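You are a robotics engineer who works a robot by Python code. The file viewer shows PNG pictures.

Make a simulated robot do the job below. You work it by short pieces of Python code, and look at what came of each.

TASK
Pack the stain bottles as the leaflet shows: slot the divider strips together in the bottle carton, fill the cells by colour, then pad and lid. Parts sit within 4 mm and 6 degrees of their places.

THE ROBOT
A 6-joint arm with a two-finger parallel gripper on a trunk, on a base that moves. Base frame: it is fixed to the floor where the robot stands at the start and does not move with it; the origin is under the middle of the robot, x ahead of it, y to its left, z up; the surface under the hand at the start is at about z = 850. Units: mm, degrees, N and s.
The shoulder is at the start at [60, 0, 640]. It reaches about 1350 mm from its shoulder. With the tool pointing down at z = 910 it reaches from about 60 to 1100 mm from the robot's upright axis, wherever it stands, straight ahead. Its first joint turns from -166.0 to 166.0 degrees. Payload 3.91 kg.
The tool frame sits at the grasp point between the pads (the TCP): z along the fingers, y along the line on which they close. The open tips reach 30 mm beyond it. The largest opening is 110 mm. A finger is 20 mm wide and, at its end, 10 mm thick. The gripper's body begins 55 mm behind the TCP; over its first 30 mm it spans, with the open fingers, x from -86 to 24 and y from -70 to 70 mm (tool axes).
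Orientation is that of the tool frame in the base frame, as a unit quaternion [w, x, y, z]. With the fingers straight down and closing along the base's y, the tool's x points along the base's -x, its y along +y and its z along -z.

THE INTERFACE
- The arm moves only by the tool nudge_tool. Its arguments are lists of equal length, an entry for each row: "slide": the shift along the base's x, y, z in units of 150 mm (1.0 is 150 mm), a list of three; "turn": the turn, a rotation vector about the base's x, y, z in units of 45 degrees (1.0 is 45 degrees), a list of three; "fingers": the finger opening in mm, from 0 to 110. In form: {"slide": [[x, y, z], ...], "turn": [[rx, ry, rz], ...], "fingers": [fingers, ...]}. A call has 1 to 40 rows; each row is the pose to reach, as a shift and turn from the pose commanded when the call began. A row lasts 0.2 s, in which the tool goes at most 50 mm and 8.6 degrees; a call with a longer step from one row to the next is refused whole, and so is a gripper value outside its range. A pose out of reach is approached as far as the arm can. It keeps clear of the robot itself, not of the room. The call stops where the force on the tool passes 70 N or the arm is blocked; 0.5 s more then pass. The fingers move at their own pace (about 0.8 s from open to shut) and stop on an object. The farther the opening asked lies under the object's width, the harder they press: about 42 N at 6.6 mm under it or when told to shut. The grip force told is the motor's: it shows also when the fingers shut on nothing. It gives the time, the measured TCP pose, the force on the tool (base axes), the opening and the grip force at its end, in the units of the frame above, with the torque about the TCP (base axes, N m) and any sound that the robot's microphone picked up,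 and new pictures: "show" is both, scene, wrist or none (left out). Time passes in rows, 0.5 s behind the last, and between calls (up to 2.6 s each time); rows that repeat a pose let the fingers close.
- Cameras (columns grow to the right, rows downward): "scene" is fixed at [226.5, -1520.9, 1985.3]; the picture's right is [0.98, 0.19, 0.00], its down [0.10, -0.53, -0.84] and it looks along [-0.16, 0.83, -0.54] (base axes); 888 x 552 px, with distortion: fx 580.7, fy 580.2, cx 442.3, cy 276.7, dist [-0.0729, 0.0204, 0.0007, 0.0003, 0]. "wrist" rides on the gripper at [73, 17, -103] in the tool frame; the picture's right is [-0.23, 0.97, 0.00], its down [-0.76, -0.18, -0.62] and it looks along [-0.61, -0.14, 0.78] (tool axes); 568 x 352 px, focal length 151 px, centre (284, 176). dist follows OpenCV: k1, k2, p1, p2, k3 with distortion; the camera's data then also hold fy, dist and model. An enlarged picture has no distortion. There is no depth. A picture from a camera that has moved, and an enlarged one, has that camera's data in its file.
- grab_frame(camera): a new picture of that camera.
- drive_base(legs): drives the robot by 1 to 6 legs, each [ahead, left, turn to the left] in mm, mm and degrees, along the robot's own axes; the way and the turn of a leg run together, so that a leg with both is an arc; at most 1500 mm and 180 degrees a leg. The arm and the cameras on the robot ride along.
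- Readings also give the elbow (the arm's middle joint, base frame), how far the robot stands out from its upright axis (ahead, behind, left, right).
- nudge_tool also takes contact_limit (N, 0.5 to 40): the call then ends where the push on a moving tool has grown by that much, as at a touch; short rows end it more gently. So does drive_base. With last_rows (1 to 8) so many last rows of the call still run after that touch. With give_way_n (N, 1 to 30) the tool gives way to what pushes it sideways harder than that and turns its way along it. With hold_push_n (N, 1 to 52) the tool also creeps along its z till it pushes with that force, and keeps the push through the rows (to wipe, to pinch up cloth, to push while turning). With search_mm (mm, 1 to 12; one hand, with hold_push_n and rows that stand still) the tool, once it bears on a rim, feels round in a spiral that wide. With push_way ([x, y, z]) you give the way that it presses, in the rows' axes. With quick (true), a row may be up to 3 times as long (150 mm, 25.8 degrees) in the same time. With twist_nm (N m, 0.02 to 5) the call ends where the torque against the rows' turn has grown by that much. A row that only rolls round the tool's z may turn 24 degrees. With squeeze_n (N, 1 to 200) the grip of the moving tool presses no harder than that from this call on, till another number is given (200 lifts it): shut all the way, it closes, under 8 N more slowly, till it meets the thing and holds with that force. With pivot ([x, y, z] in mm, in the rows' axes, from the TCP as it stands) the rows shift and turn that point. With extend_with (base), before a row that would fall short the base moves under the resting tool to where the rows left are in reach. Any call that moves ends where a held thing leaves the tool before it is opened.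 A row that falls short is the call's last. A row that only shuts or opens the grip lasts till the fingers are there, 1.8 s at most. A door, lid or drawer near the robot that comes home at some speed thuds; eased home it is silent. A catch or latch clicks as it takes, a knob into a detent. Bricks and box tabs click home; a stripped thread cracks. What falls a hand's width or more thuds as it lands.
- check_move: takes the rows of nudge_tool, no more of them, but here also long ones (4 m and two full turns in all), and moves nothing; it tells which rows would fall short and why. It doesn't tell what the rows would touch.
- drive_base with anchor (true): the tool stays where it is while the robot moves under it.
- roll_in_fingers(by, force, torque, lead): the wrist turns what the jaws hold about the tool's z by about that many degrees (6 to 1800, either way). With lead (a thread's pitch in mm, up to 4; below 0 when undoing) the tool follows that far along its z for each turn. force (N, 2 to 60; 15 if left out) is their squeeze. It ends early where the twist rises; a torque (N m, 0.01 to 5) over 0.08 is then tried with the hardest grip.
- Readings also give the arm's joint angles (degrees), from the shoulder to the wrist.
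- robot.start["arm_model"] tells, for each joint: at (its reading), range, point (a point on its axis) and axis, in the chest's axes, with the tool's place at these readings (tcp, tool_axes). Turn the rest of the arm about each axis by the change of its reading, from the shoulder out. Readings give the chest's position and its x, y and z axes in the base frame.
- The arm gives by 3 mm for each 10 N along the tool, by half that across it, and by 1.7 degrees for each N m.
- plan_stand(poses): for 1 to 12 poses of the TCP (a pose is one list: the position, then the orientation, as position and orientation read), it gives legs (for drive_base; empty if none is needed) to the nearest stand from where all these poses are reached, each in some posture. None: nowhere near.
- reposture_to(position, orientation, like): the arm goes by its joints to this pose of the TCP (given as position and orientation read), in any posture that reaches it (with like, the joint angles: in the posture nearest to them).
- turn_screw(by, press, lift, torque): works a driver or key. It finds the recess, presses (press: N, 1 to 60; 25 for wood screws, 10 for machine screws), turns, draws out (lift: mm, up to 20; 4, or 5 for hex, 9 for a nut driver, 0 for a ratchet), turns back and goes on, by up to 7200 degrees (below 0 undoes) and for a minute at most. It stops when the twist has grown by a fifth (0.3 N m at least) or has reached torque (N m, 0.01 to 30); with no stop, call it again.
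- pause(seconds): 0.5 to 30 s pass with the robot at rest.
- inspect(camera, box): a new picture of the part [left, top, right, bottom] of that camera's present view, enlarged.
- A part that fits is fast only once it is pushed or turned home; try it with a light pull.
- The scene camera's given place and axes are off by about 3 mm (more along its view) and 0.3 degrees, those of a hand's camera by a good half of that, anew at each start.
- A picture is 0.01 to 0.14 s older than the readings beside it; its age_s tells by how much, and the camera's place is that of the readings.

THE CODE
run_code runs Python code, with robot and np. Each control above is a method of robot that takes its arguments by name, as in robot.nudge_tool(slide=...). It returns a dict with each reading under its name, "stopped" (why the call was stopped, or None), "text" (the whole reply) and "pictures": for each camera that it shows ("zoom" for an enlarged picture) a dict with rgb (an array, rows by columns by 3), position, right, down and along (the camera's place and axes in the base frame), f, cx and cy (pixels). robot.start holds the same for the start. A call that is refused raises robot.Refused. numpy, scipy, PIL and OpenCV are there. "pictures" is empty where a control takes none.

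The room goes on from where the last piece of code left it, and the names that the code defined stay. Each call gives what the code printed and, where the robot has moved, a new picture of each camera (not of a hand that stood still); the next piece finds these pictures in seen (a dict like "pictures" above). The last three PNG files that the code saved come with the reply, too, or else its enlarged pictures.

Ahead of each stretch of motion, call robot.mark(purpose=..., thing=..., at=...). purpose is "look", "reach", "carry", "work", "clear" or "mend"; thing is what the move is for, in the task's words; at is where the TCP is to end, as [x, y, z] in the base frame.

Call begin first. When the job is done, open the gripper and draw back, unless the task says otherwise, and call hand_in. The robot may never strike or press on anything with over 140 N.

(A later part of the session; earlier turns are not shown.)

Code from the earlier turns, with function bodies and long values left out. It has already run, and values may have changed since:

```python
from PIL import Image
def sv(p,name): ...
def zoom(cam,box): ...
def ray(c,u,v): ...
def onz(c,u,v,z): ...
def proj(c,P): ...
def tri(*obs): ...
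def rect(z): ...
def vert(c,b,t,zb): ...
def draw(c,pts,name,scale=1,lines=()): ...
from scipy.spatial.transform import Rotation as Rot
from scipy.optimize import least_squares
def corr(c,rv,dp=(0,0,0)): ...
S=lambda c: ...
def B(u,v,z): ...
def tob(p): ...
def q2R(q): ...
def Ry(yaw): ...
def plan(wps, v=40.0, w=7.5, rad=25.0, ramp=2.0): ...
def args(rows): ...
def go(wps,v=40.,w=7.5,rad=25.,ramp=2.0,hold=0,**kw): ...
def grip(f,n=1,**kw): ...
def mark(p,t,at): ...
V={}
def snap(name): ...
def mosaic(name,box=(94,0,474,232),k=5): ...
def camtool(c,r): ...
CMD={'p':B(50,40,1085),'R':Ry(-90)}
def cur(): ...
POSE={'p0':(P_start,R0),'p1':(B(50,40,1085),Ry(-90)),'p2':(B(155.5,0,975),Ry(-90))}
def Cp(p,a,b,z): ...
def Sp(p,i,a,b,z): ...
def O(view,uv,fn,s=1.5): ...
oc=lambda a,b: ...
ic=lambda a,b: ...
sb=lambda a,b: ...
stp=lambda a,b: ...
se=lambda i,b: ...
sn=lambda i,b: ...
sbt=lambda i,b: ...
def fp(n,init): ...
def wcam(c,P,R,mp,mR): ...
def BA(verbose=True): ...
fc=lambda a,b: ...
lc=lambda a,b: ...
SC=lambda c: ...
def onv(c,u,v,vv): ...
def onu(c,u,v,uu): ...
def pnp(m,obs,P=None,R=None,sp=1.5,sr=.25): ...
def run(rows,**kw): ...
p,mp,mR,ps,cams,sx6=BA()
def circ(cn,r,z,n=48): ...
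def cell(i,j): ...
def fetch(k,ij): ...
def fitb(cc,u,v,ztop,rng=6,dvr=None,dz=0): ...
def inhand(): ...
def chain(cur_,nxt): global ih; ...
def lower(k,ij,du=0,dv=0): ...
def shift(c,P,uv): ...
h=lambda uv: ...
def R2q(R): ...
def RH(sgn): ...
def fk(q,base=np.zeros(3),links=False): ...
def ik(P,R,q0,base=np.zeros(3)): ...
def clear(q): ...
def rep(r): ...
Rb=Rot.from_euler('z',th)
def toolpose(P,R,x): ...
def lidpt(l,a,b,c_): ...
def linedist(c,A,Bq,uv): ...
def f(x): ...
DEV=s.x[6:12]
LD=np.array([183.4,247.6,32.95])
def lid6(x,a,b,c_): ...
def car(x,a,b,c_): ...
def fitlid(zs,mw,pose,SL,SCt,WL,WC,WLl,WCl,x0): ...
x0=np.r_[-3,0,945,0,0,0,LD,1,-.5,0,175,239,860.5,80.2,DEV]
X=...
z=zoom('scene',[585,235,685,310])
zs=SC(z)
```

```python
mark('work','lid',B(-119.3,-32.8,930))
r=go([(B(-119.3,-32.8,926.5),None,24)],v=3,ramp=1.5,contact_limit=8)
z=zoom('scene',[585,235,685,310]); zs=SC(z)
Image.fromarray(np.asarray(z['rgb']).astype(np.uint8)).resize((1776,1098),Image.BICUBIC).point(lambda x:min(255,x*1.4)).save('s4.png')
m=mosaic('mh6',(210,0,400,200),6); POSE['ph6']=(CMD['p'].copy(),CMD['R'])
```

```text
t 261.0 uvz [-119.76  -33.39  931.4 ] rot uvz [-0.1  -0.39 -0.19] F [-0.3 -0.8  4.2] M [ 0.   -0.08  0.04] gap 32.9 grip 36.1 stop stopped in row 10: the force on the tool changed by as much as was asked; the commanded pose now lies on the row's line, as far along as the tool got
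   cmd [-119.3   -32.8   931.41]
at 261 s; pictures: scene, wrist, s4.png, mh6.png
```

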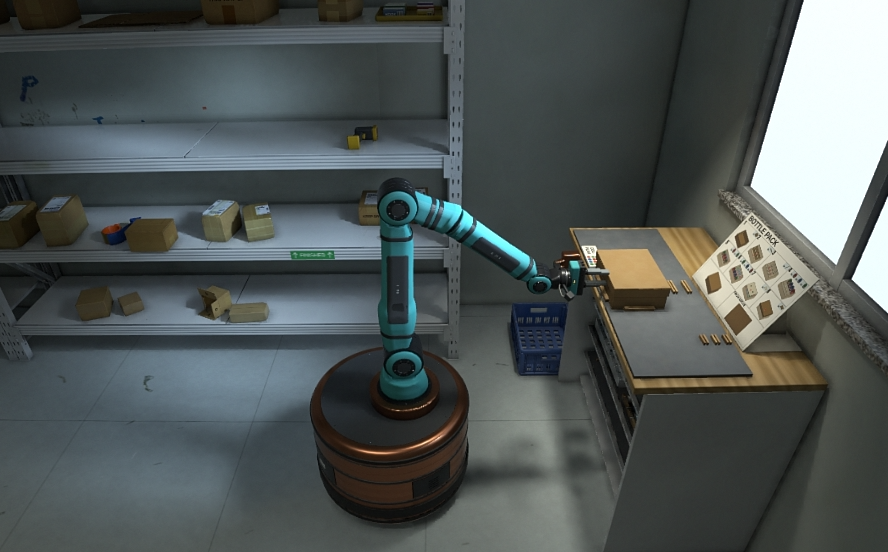

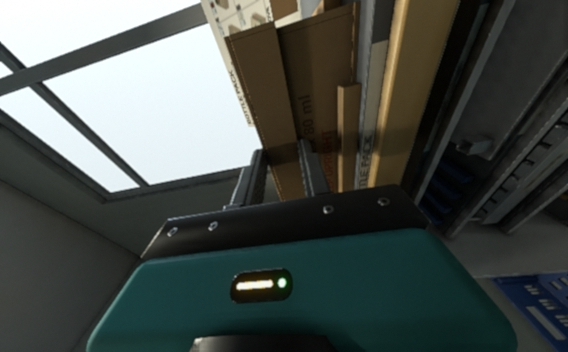

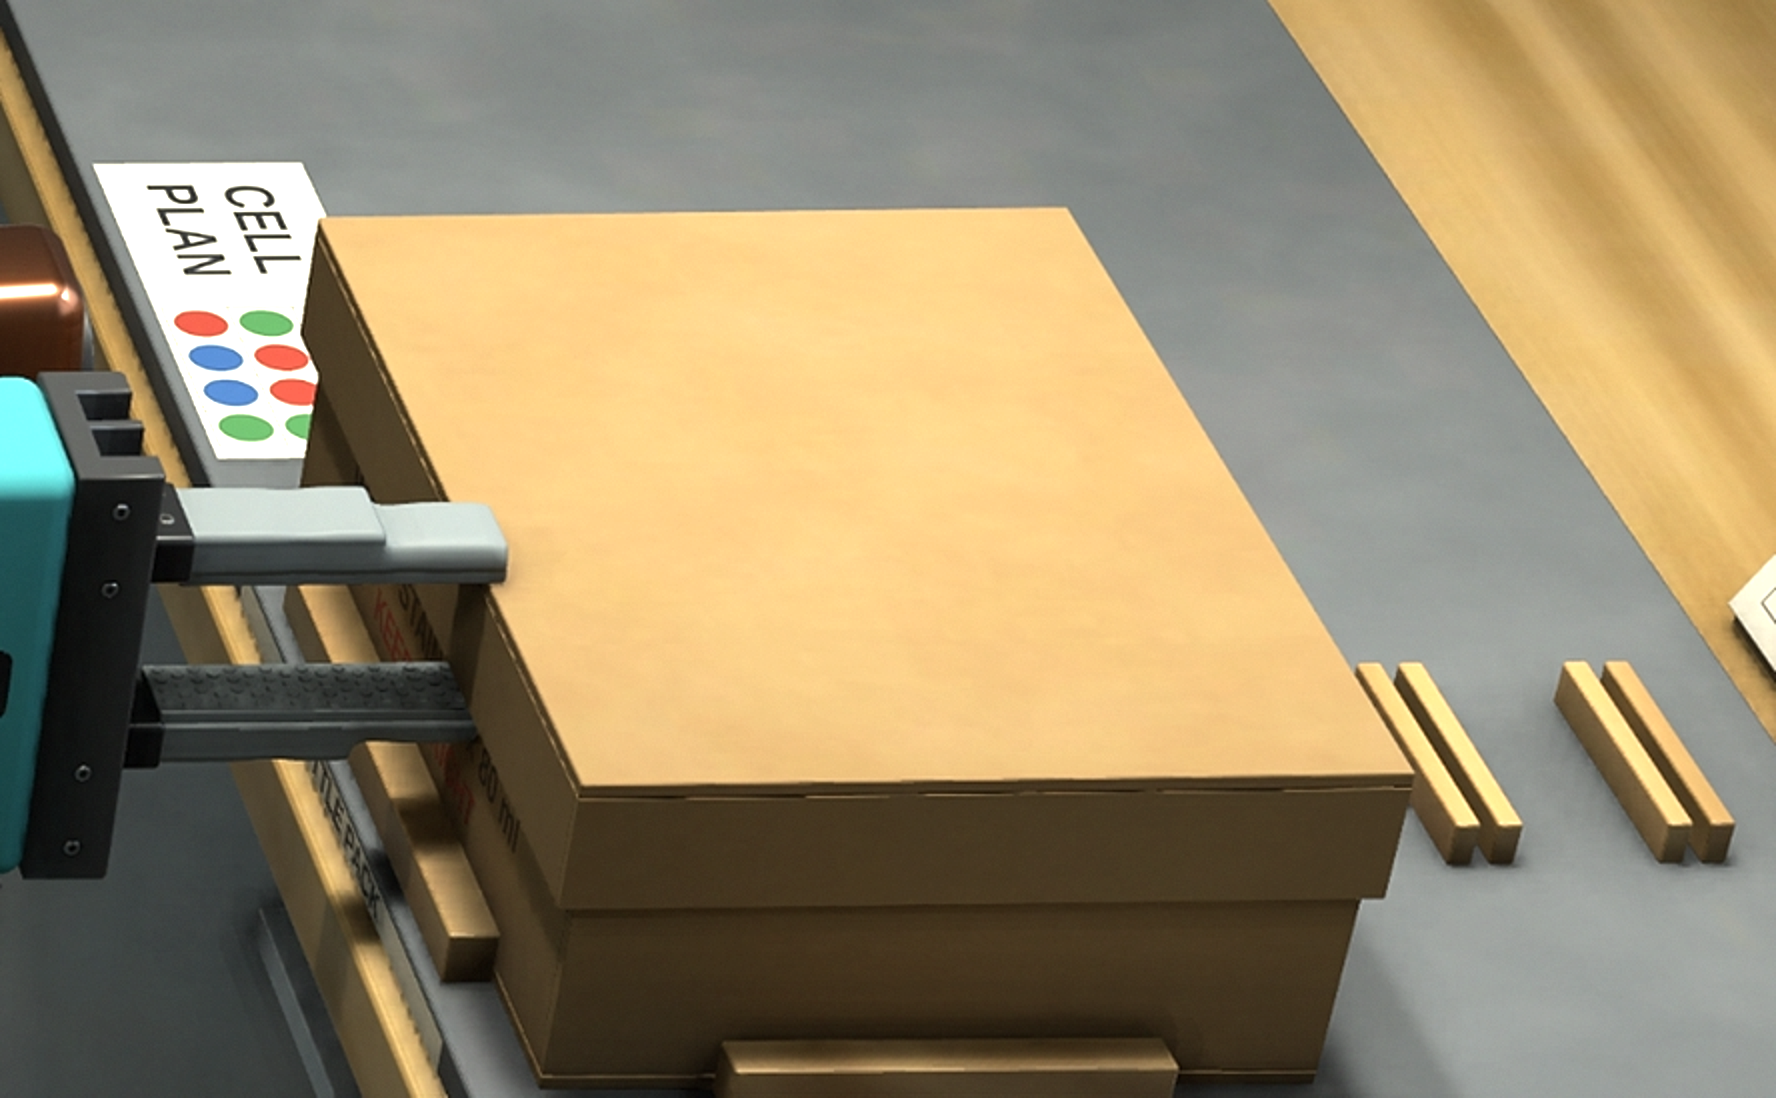

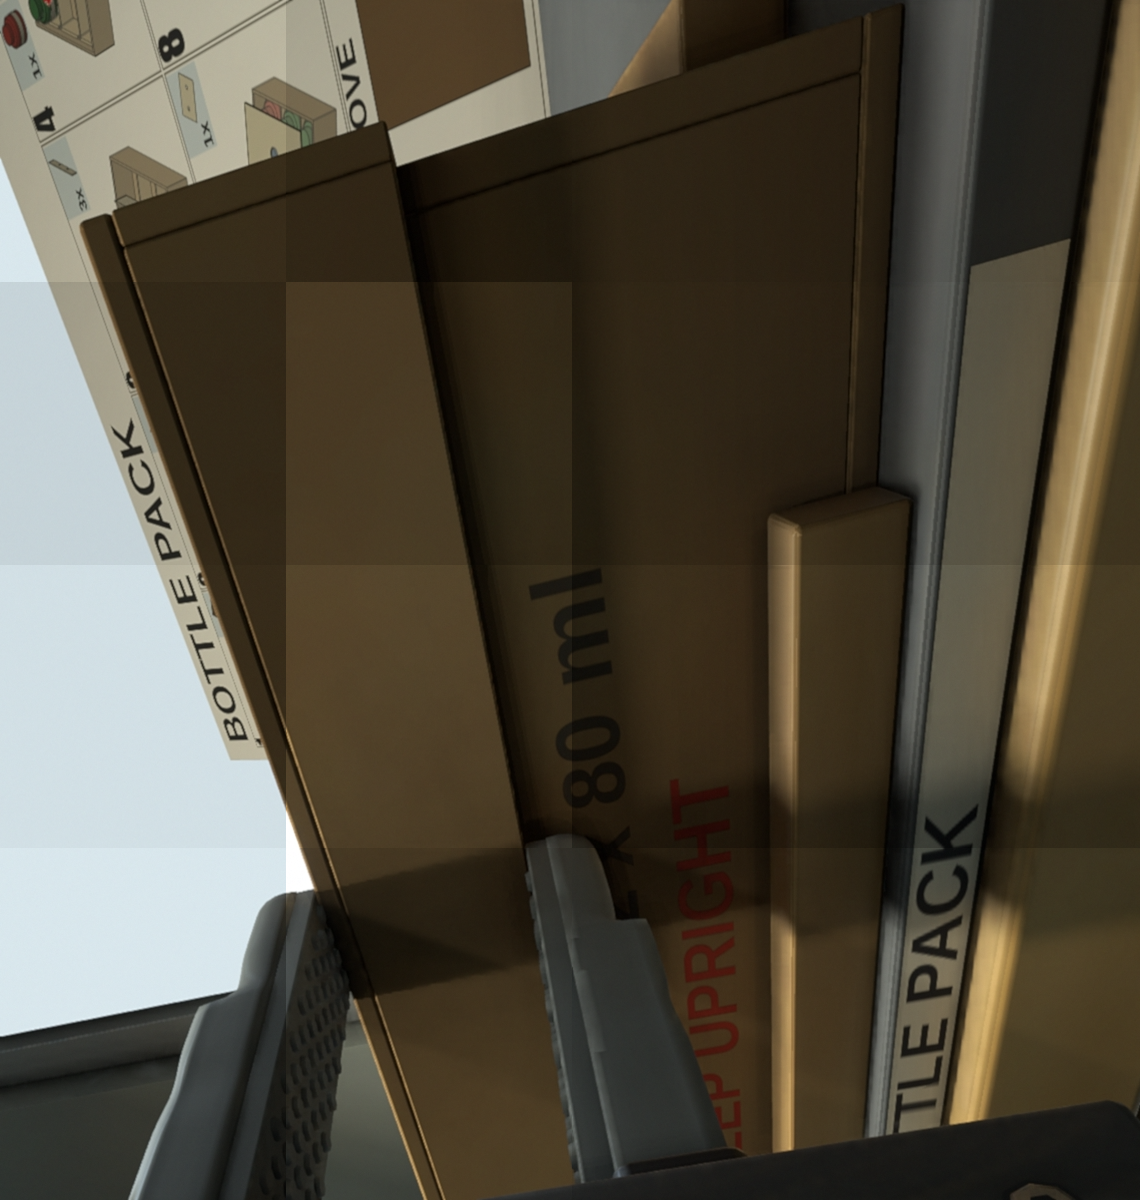

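```python
mark('clear','lid',B(-200,-32.8,945))
r=grip(46)
r=go([(B(-140,-32.8,932),None,50),(B(-200,-32.8,945),None,70)],v=25,rad=12)
z=zoom('scene',[585,235,685,310]); zs=SC(z)
Image.fromarray(np.asarray(z['rgb']).astype(np.uint8)).resize((1776,1098),Image.BICUBIC).point(lambda x:min(255,x*1.4)).save('s4.png')
m=mosaic('mh7',(230,20,380,215),6); POSE['ph7']=(CMD['p'].copy(),CMD['R'])
```

```text
t 262.0 uvz [-119.78  -32.98  930.9 ] rot uvz [-0.02 -0.23 -0.14] F [ 0.2  0.1 -0.2] M [ 0.01  0.01 -0.02] gap 46.2 grip 0.1 stop None
   cmd [-119.3   -32.8   931.41]
t 264.0 uvz [-201.78  -32.73  943.5 ] rot uvz [ 0.01  0.11 -0.25] F [ 0.4  0.2 -0.6] M [ 0.02 -0.    0.02] gap 69.7 grip 0.2 stop None
   cmd [-200.   -32.8  945. ]
at 264 s; pictures: scene, wrist, s4.png, mh7.png
```

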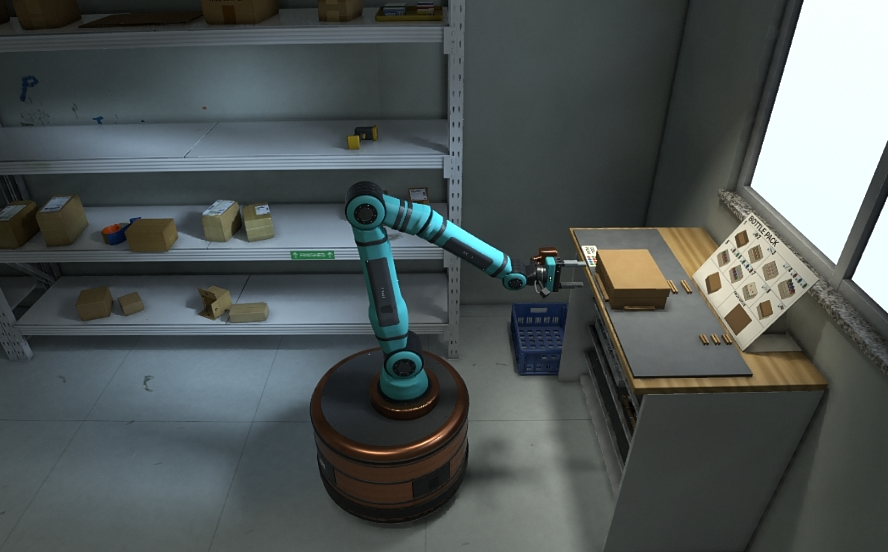

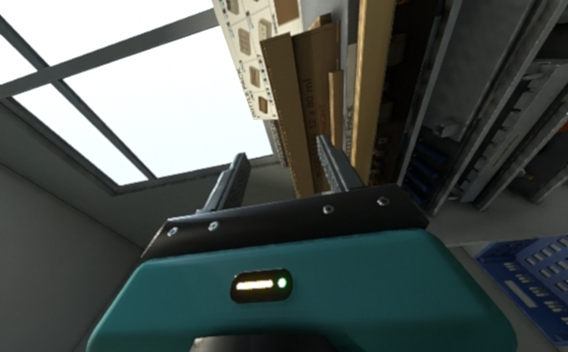

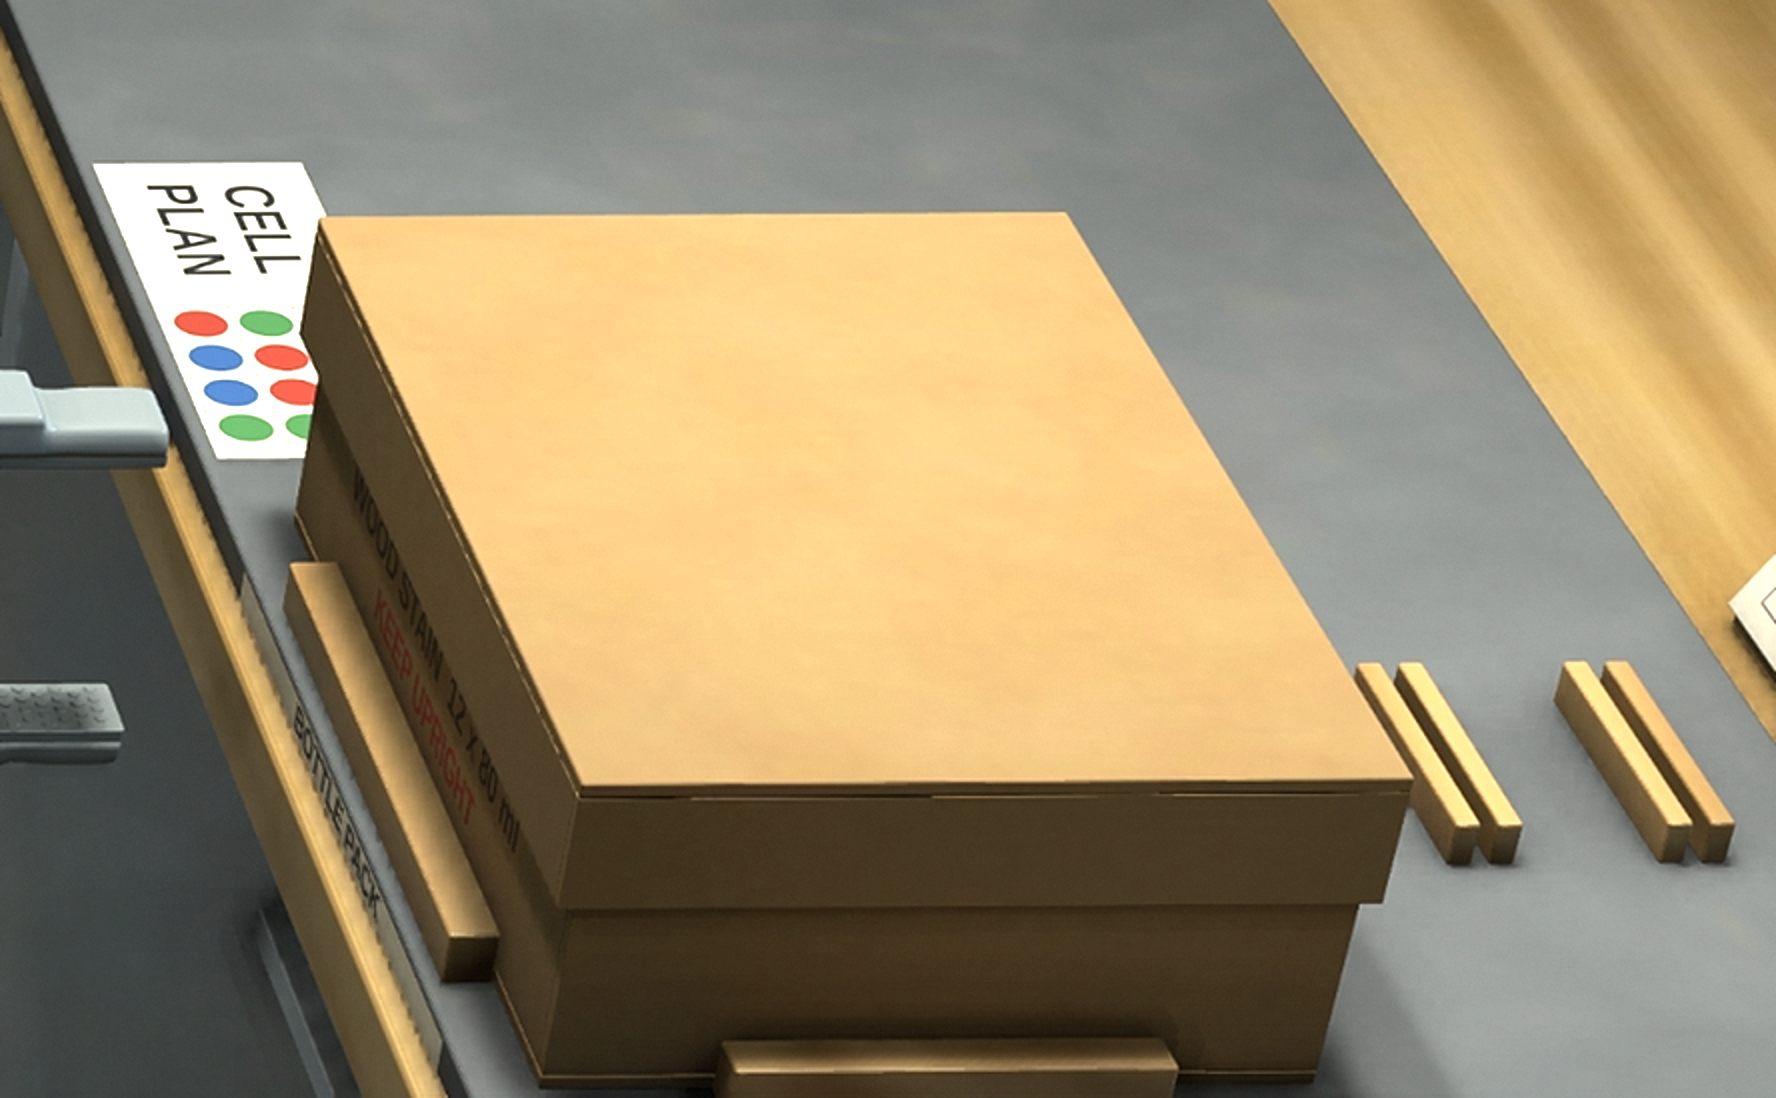

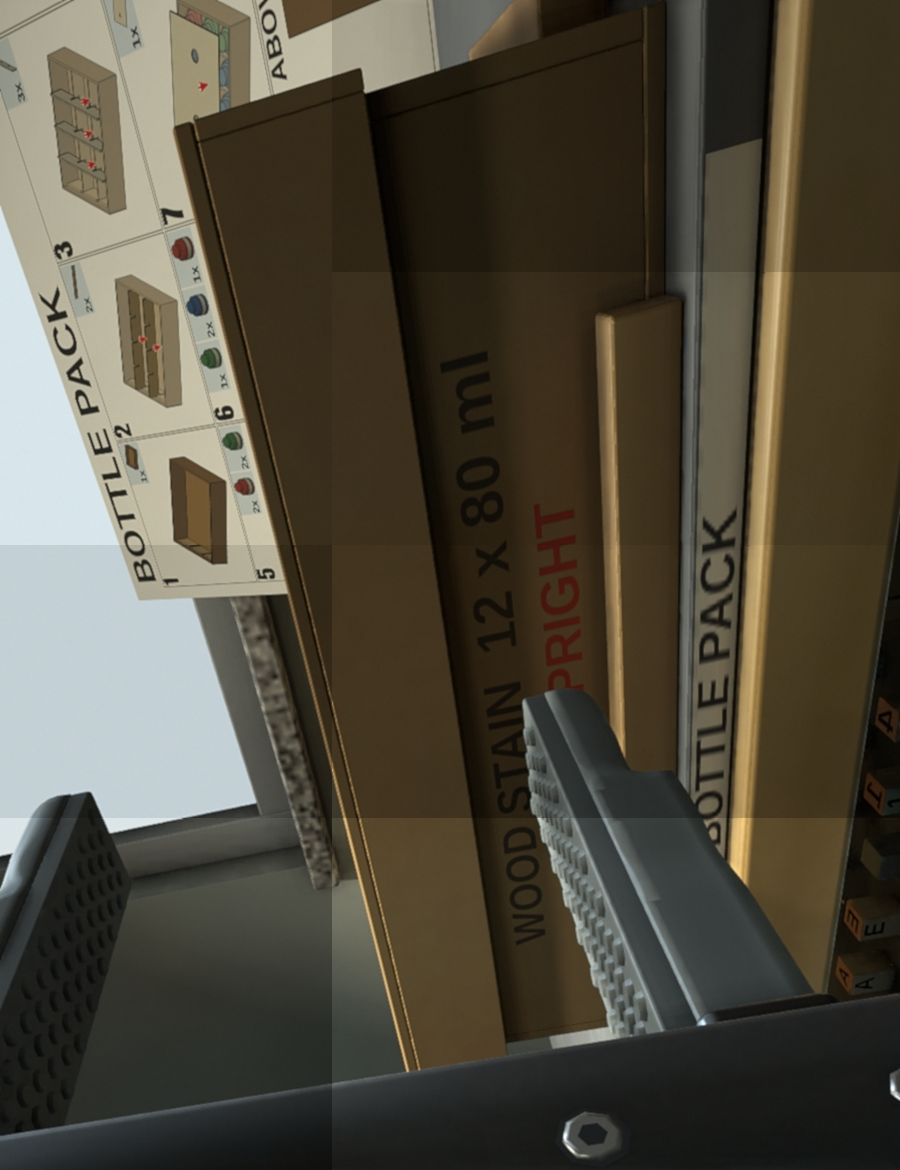

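```python
x0=X.copy(); x0[:3]=[0.6,-1.5,911]
X2=fitlid(zs,V['mh7'],POSE['ph7'],
 [((320,218),(0,1,1)),((1067,212),(1,1,1)),((1412,778),(1,0,1)),((582,786),(0,0,1)),((560,910),(0,0,0)),((1382,902),(1,0,0)),((300,332),(0,1,0))],
 [((541,1087),(0,0,0)),((1313,1082),(1,0,0)),((294,524),(0,1,0))],
 [((174,127),(0,0,1)),((361,68),(0,0,0))],[((664,2),(0,0,0))],
 [((507,1055),(0,0,0),(0,1,0)),((405,1070),(0,0,1),(0,1,1))],[((368,93),(0,0,0),(0,0,1))],x0)
```

```text
lid [  0.03  -0.53 912.14   0.16  -0.18   0.1  183.33 247.63  33.05]
carton [  0.57  -1.9    0.07 175.1  239.08 860.59  80.51] tool [ 0.13 -1.4  -3.99  0.03  0.06 -0.06]
[-0.3 -0.1 -0.3 -0.4  0.8  0.6  0.3  0.2 -0.8 -0.5 -0.3 -0.2  0.5  1.  -0.6 -0.2 -0.  -0.1  0.7 -1.  -0.3 -0.2  0.2  0.3  0.1 -0.3 -0.9  0.7  0.3 -0.2  0.5
  0.3  0.2  0.  -0.2 -0.2  0.1  0.2  0.2  0.6 -0.5  0.3 -0.6  0.1  0.2 -0.2]
lid bottom corners minus rim corners
(0, 0) [ -4.57  -2.95 -29.58]
(0, 1) [ -4.72   5.6  -28.9 ]
(1, 0) [  3.65  -2.84 -29.02]
(1, 1) [  3.51   5.71 -28.34]
at 264 s; pictures: none, as the robot has not moved
```

Request:
hand_in()

```text
Handed in.
```

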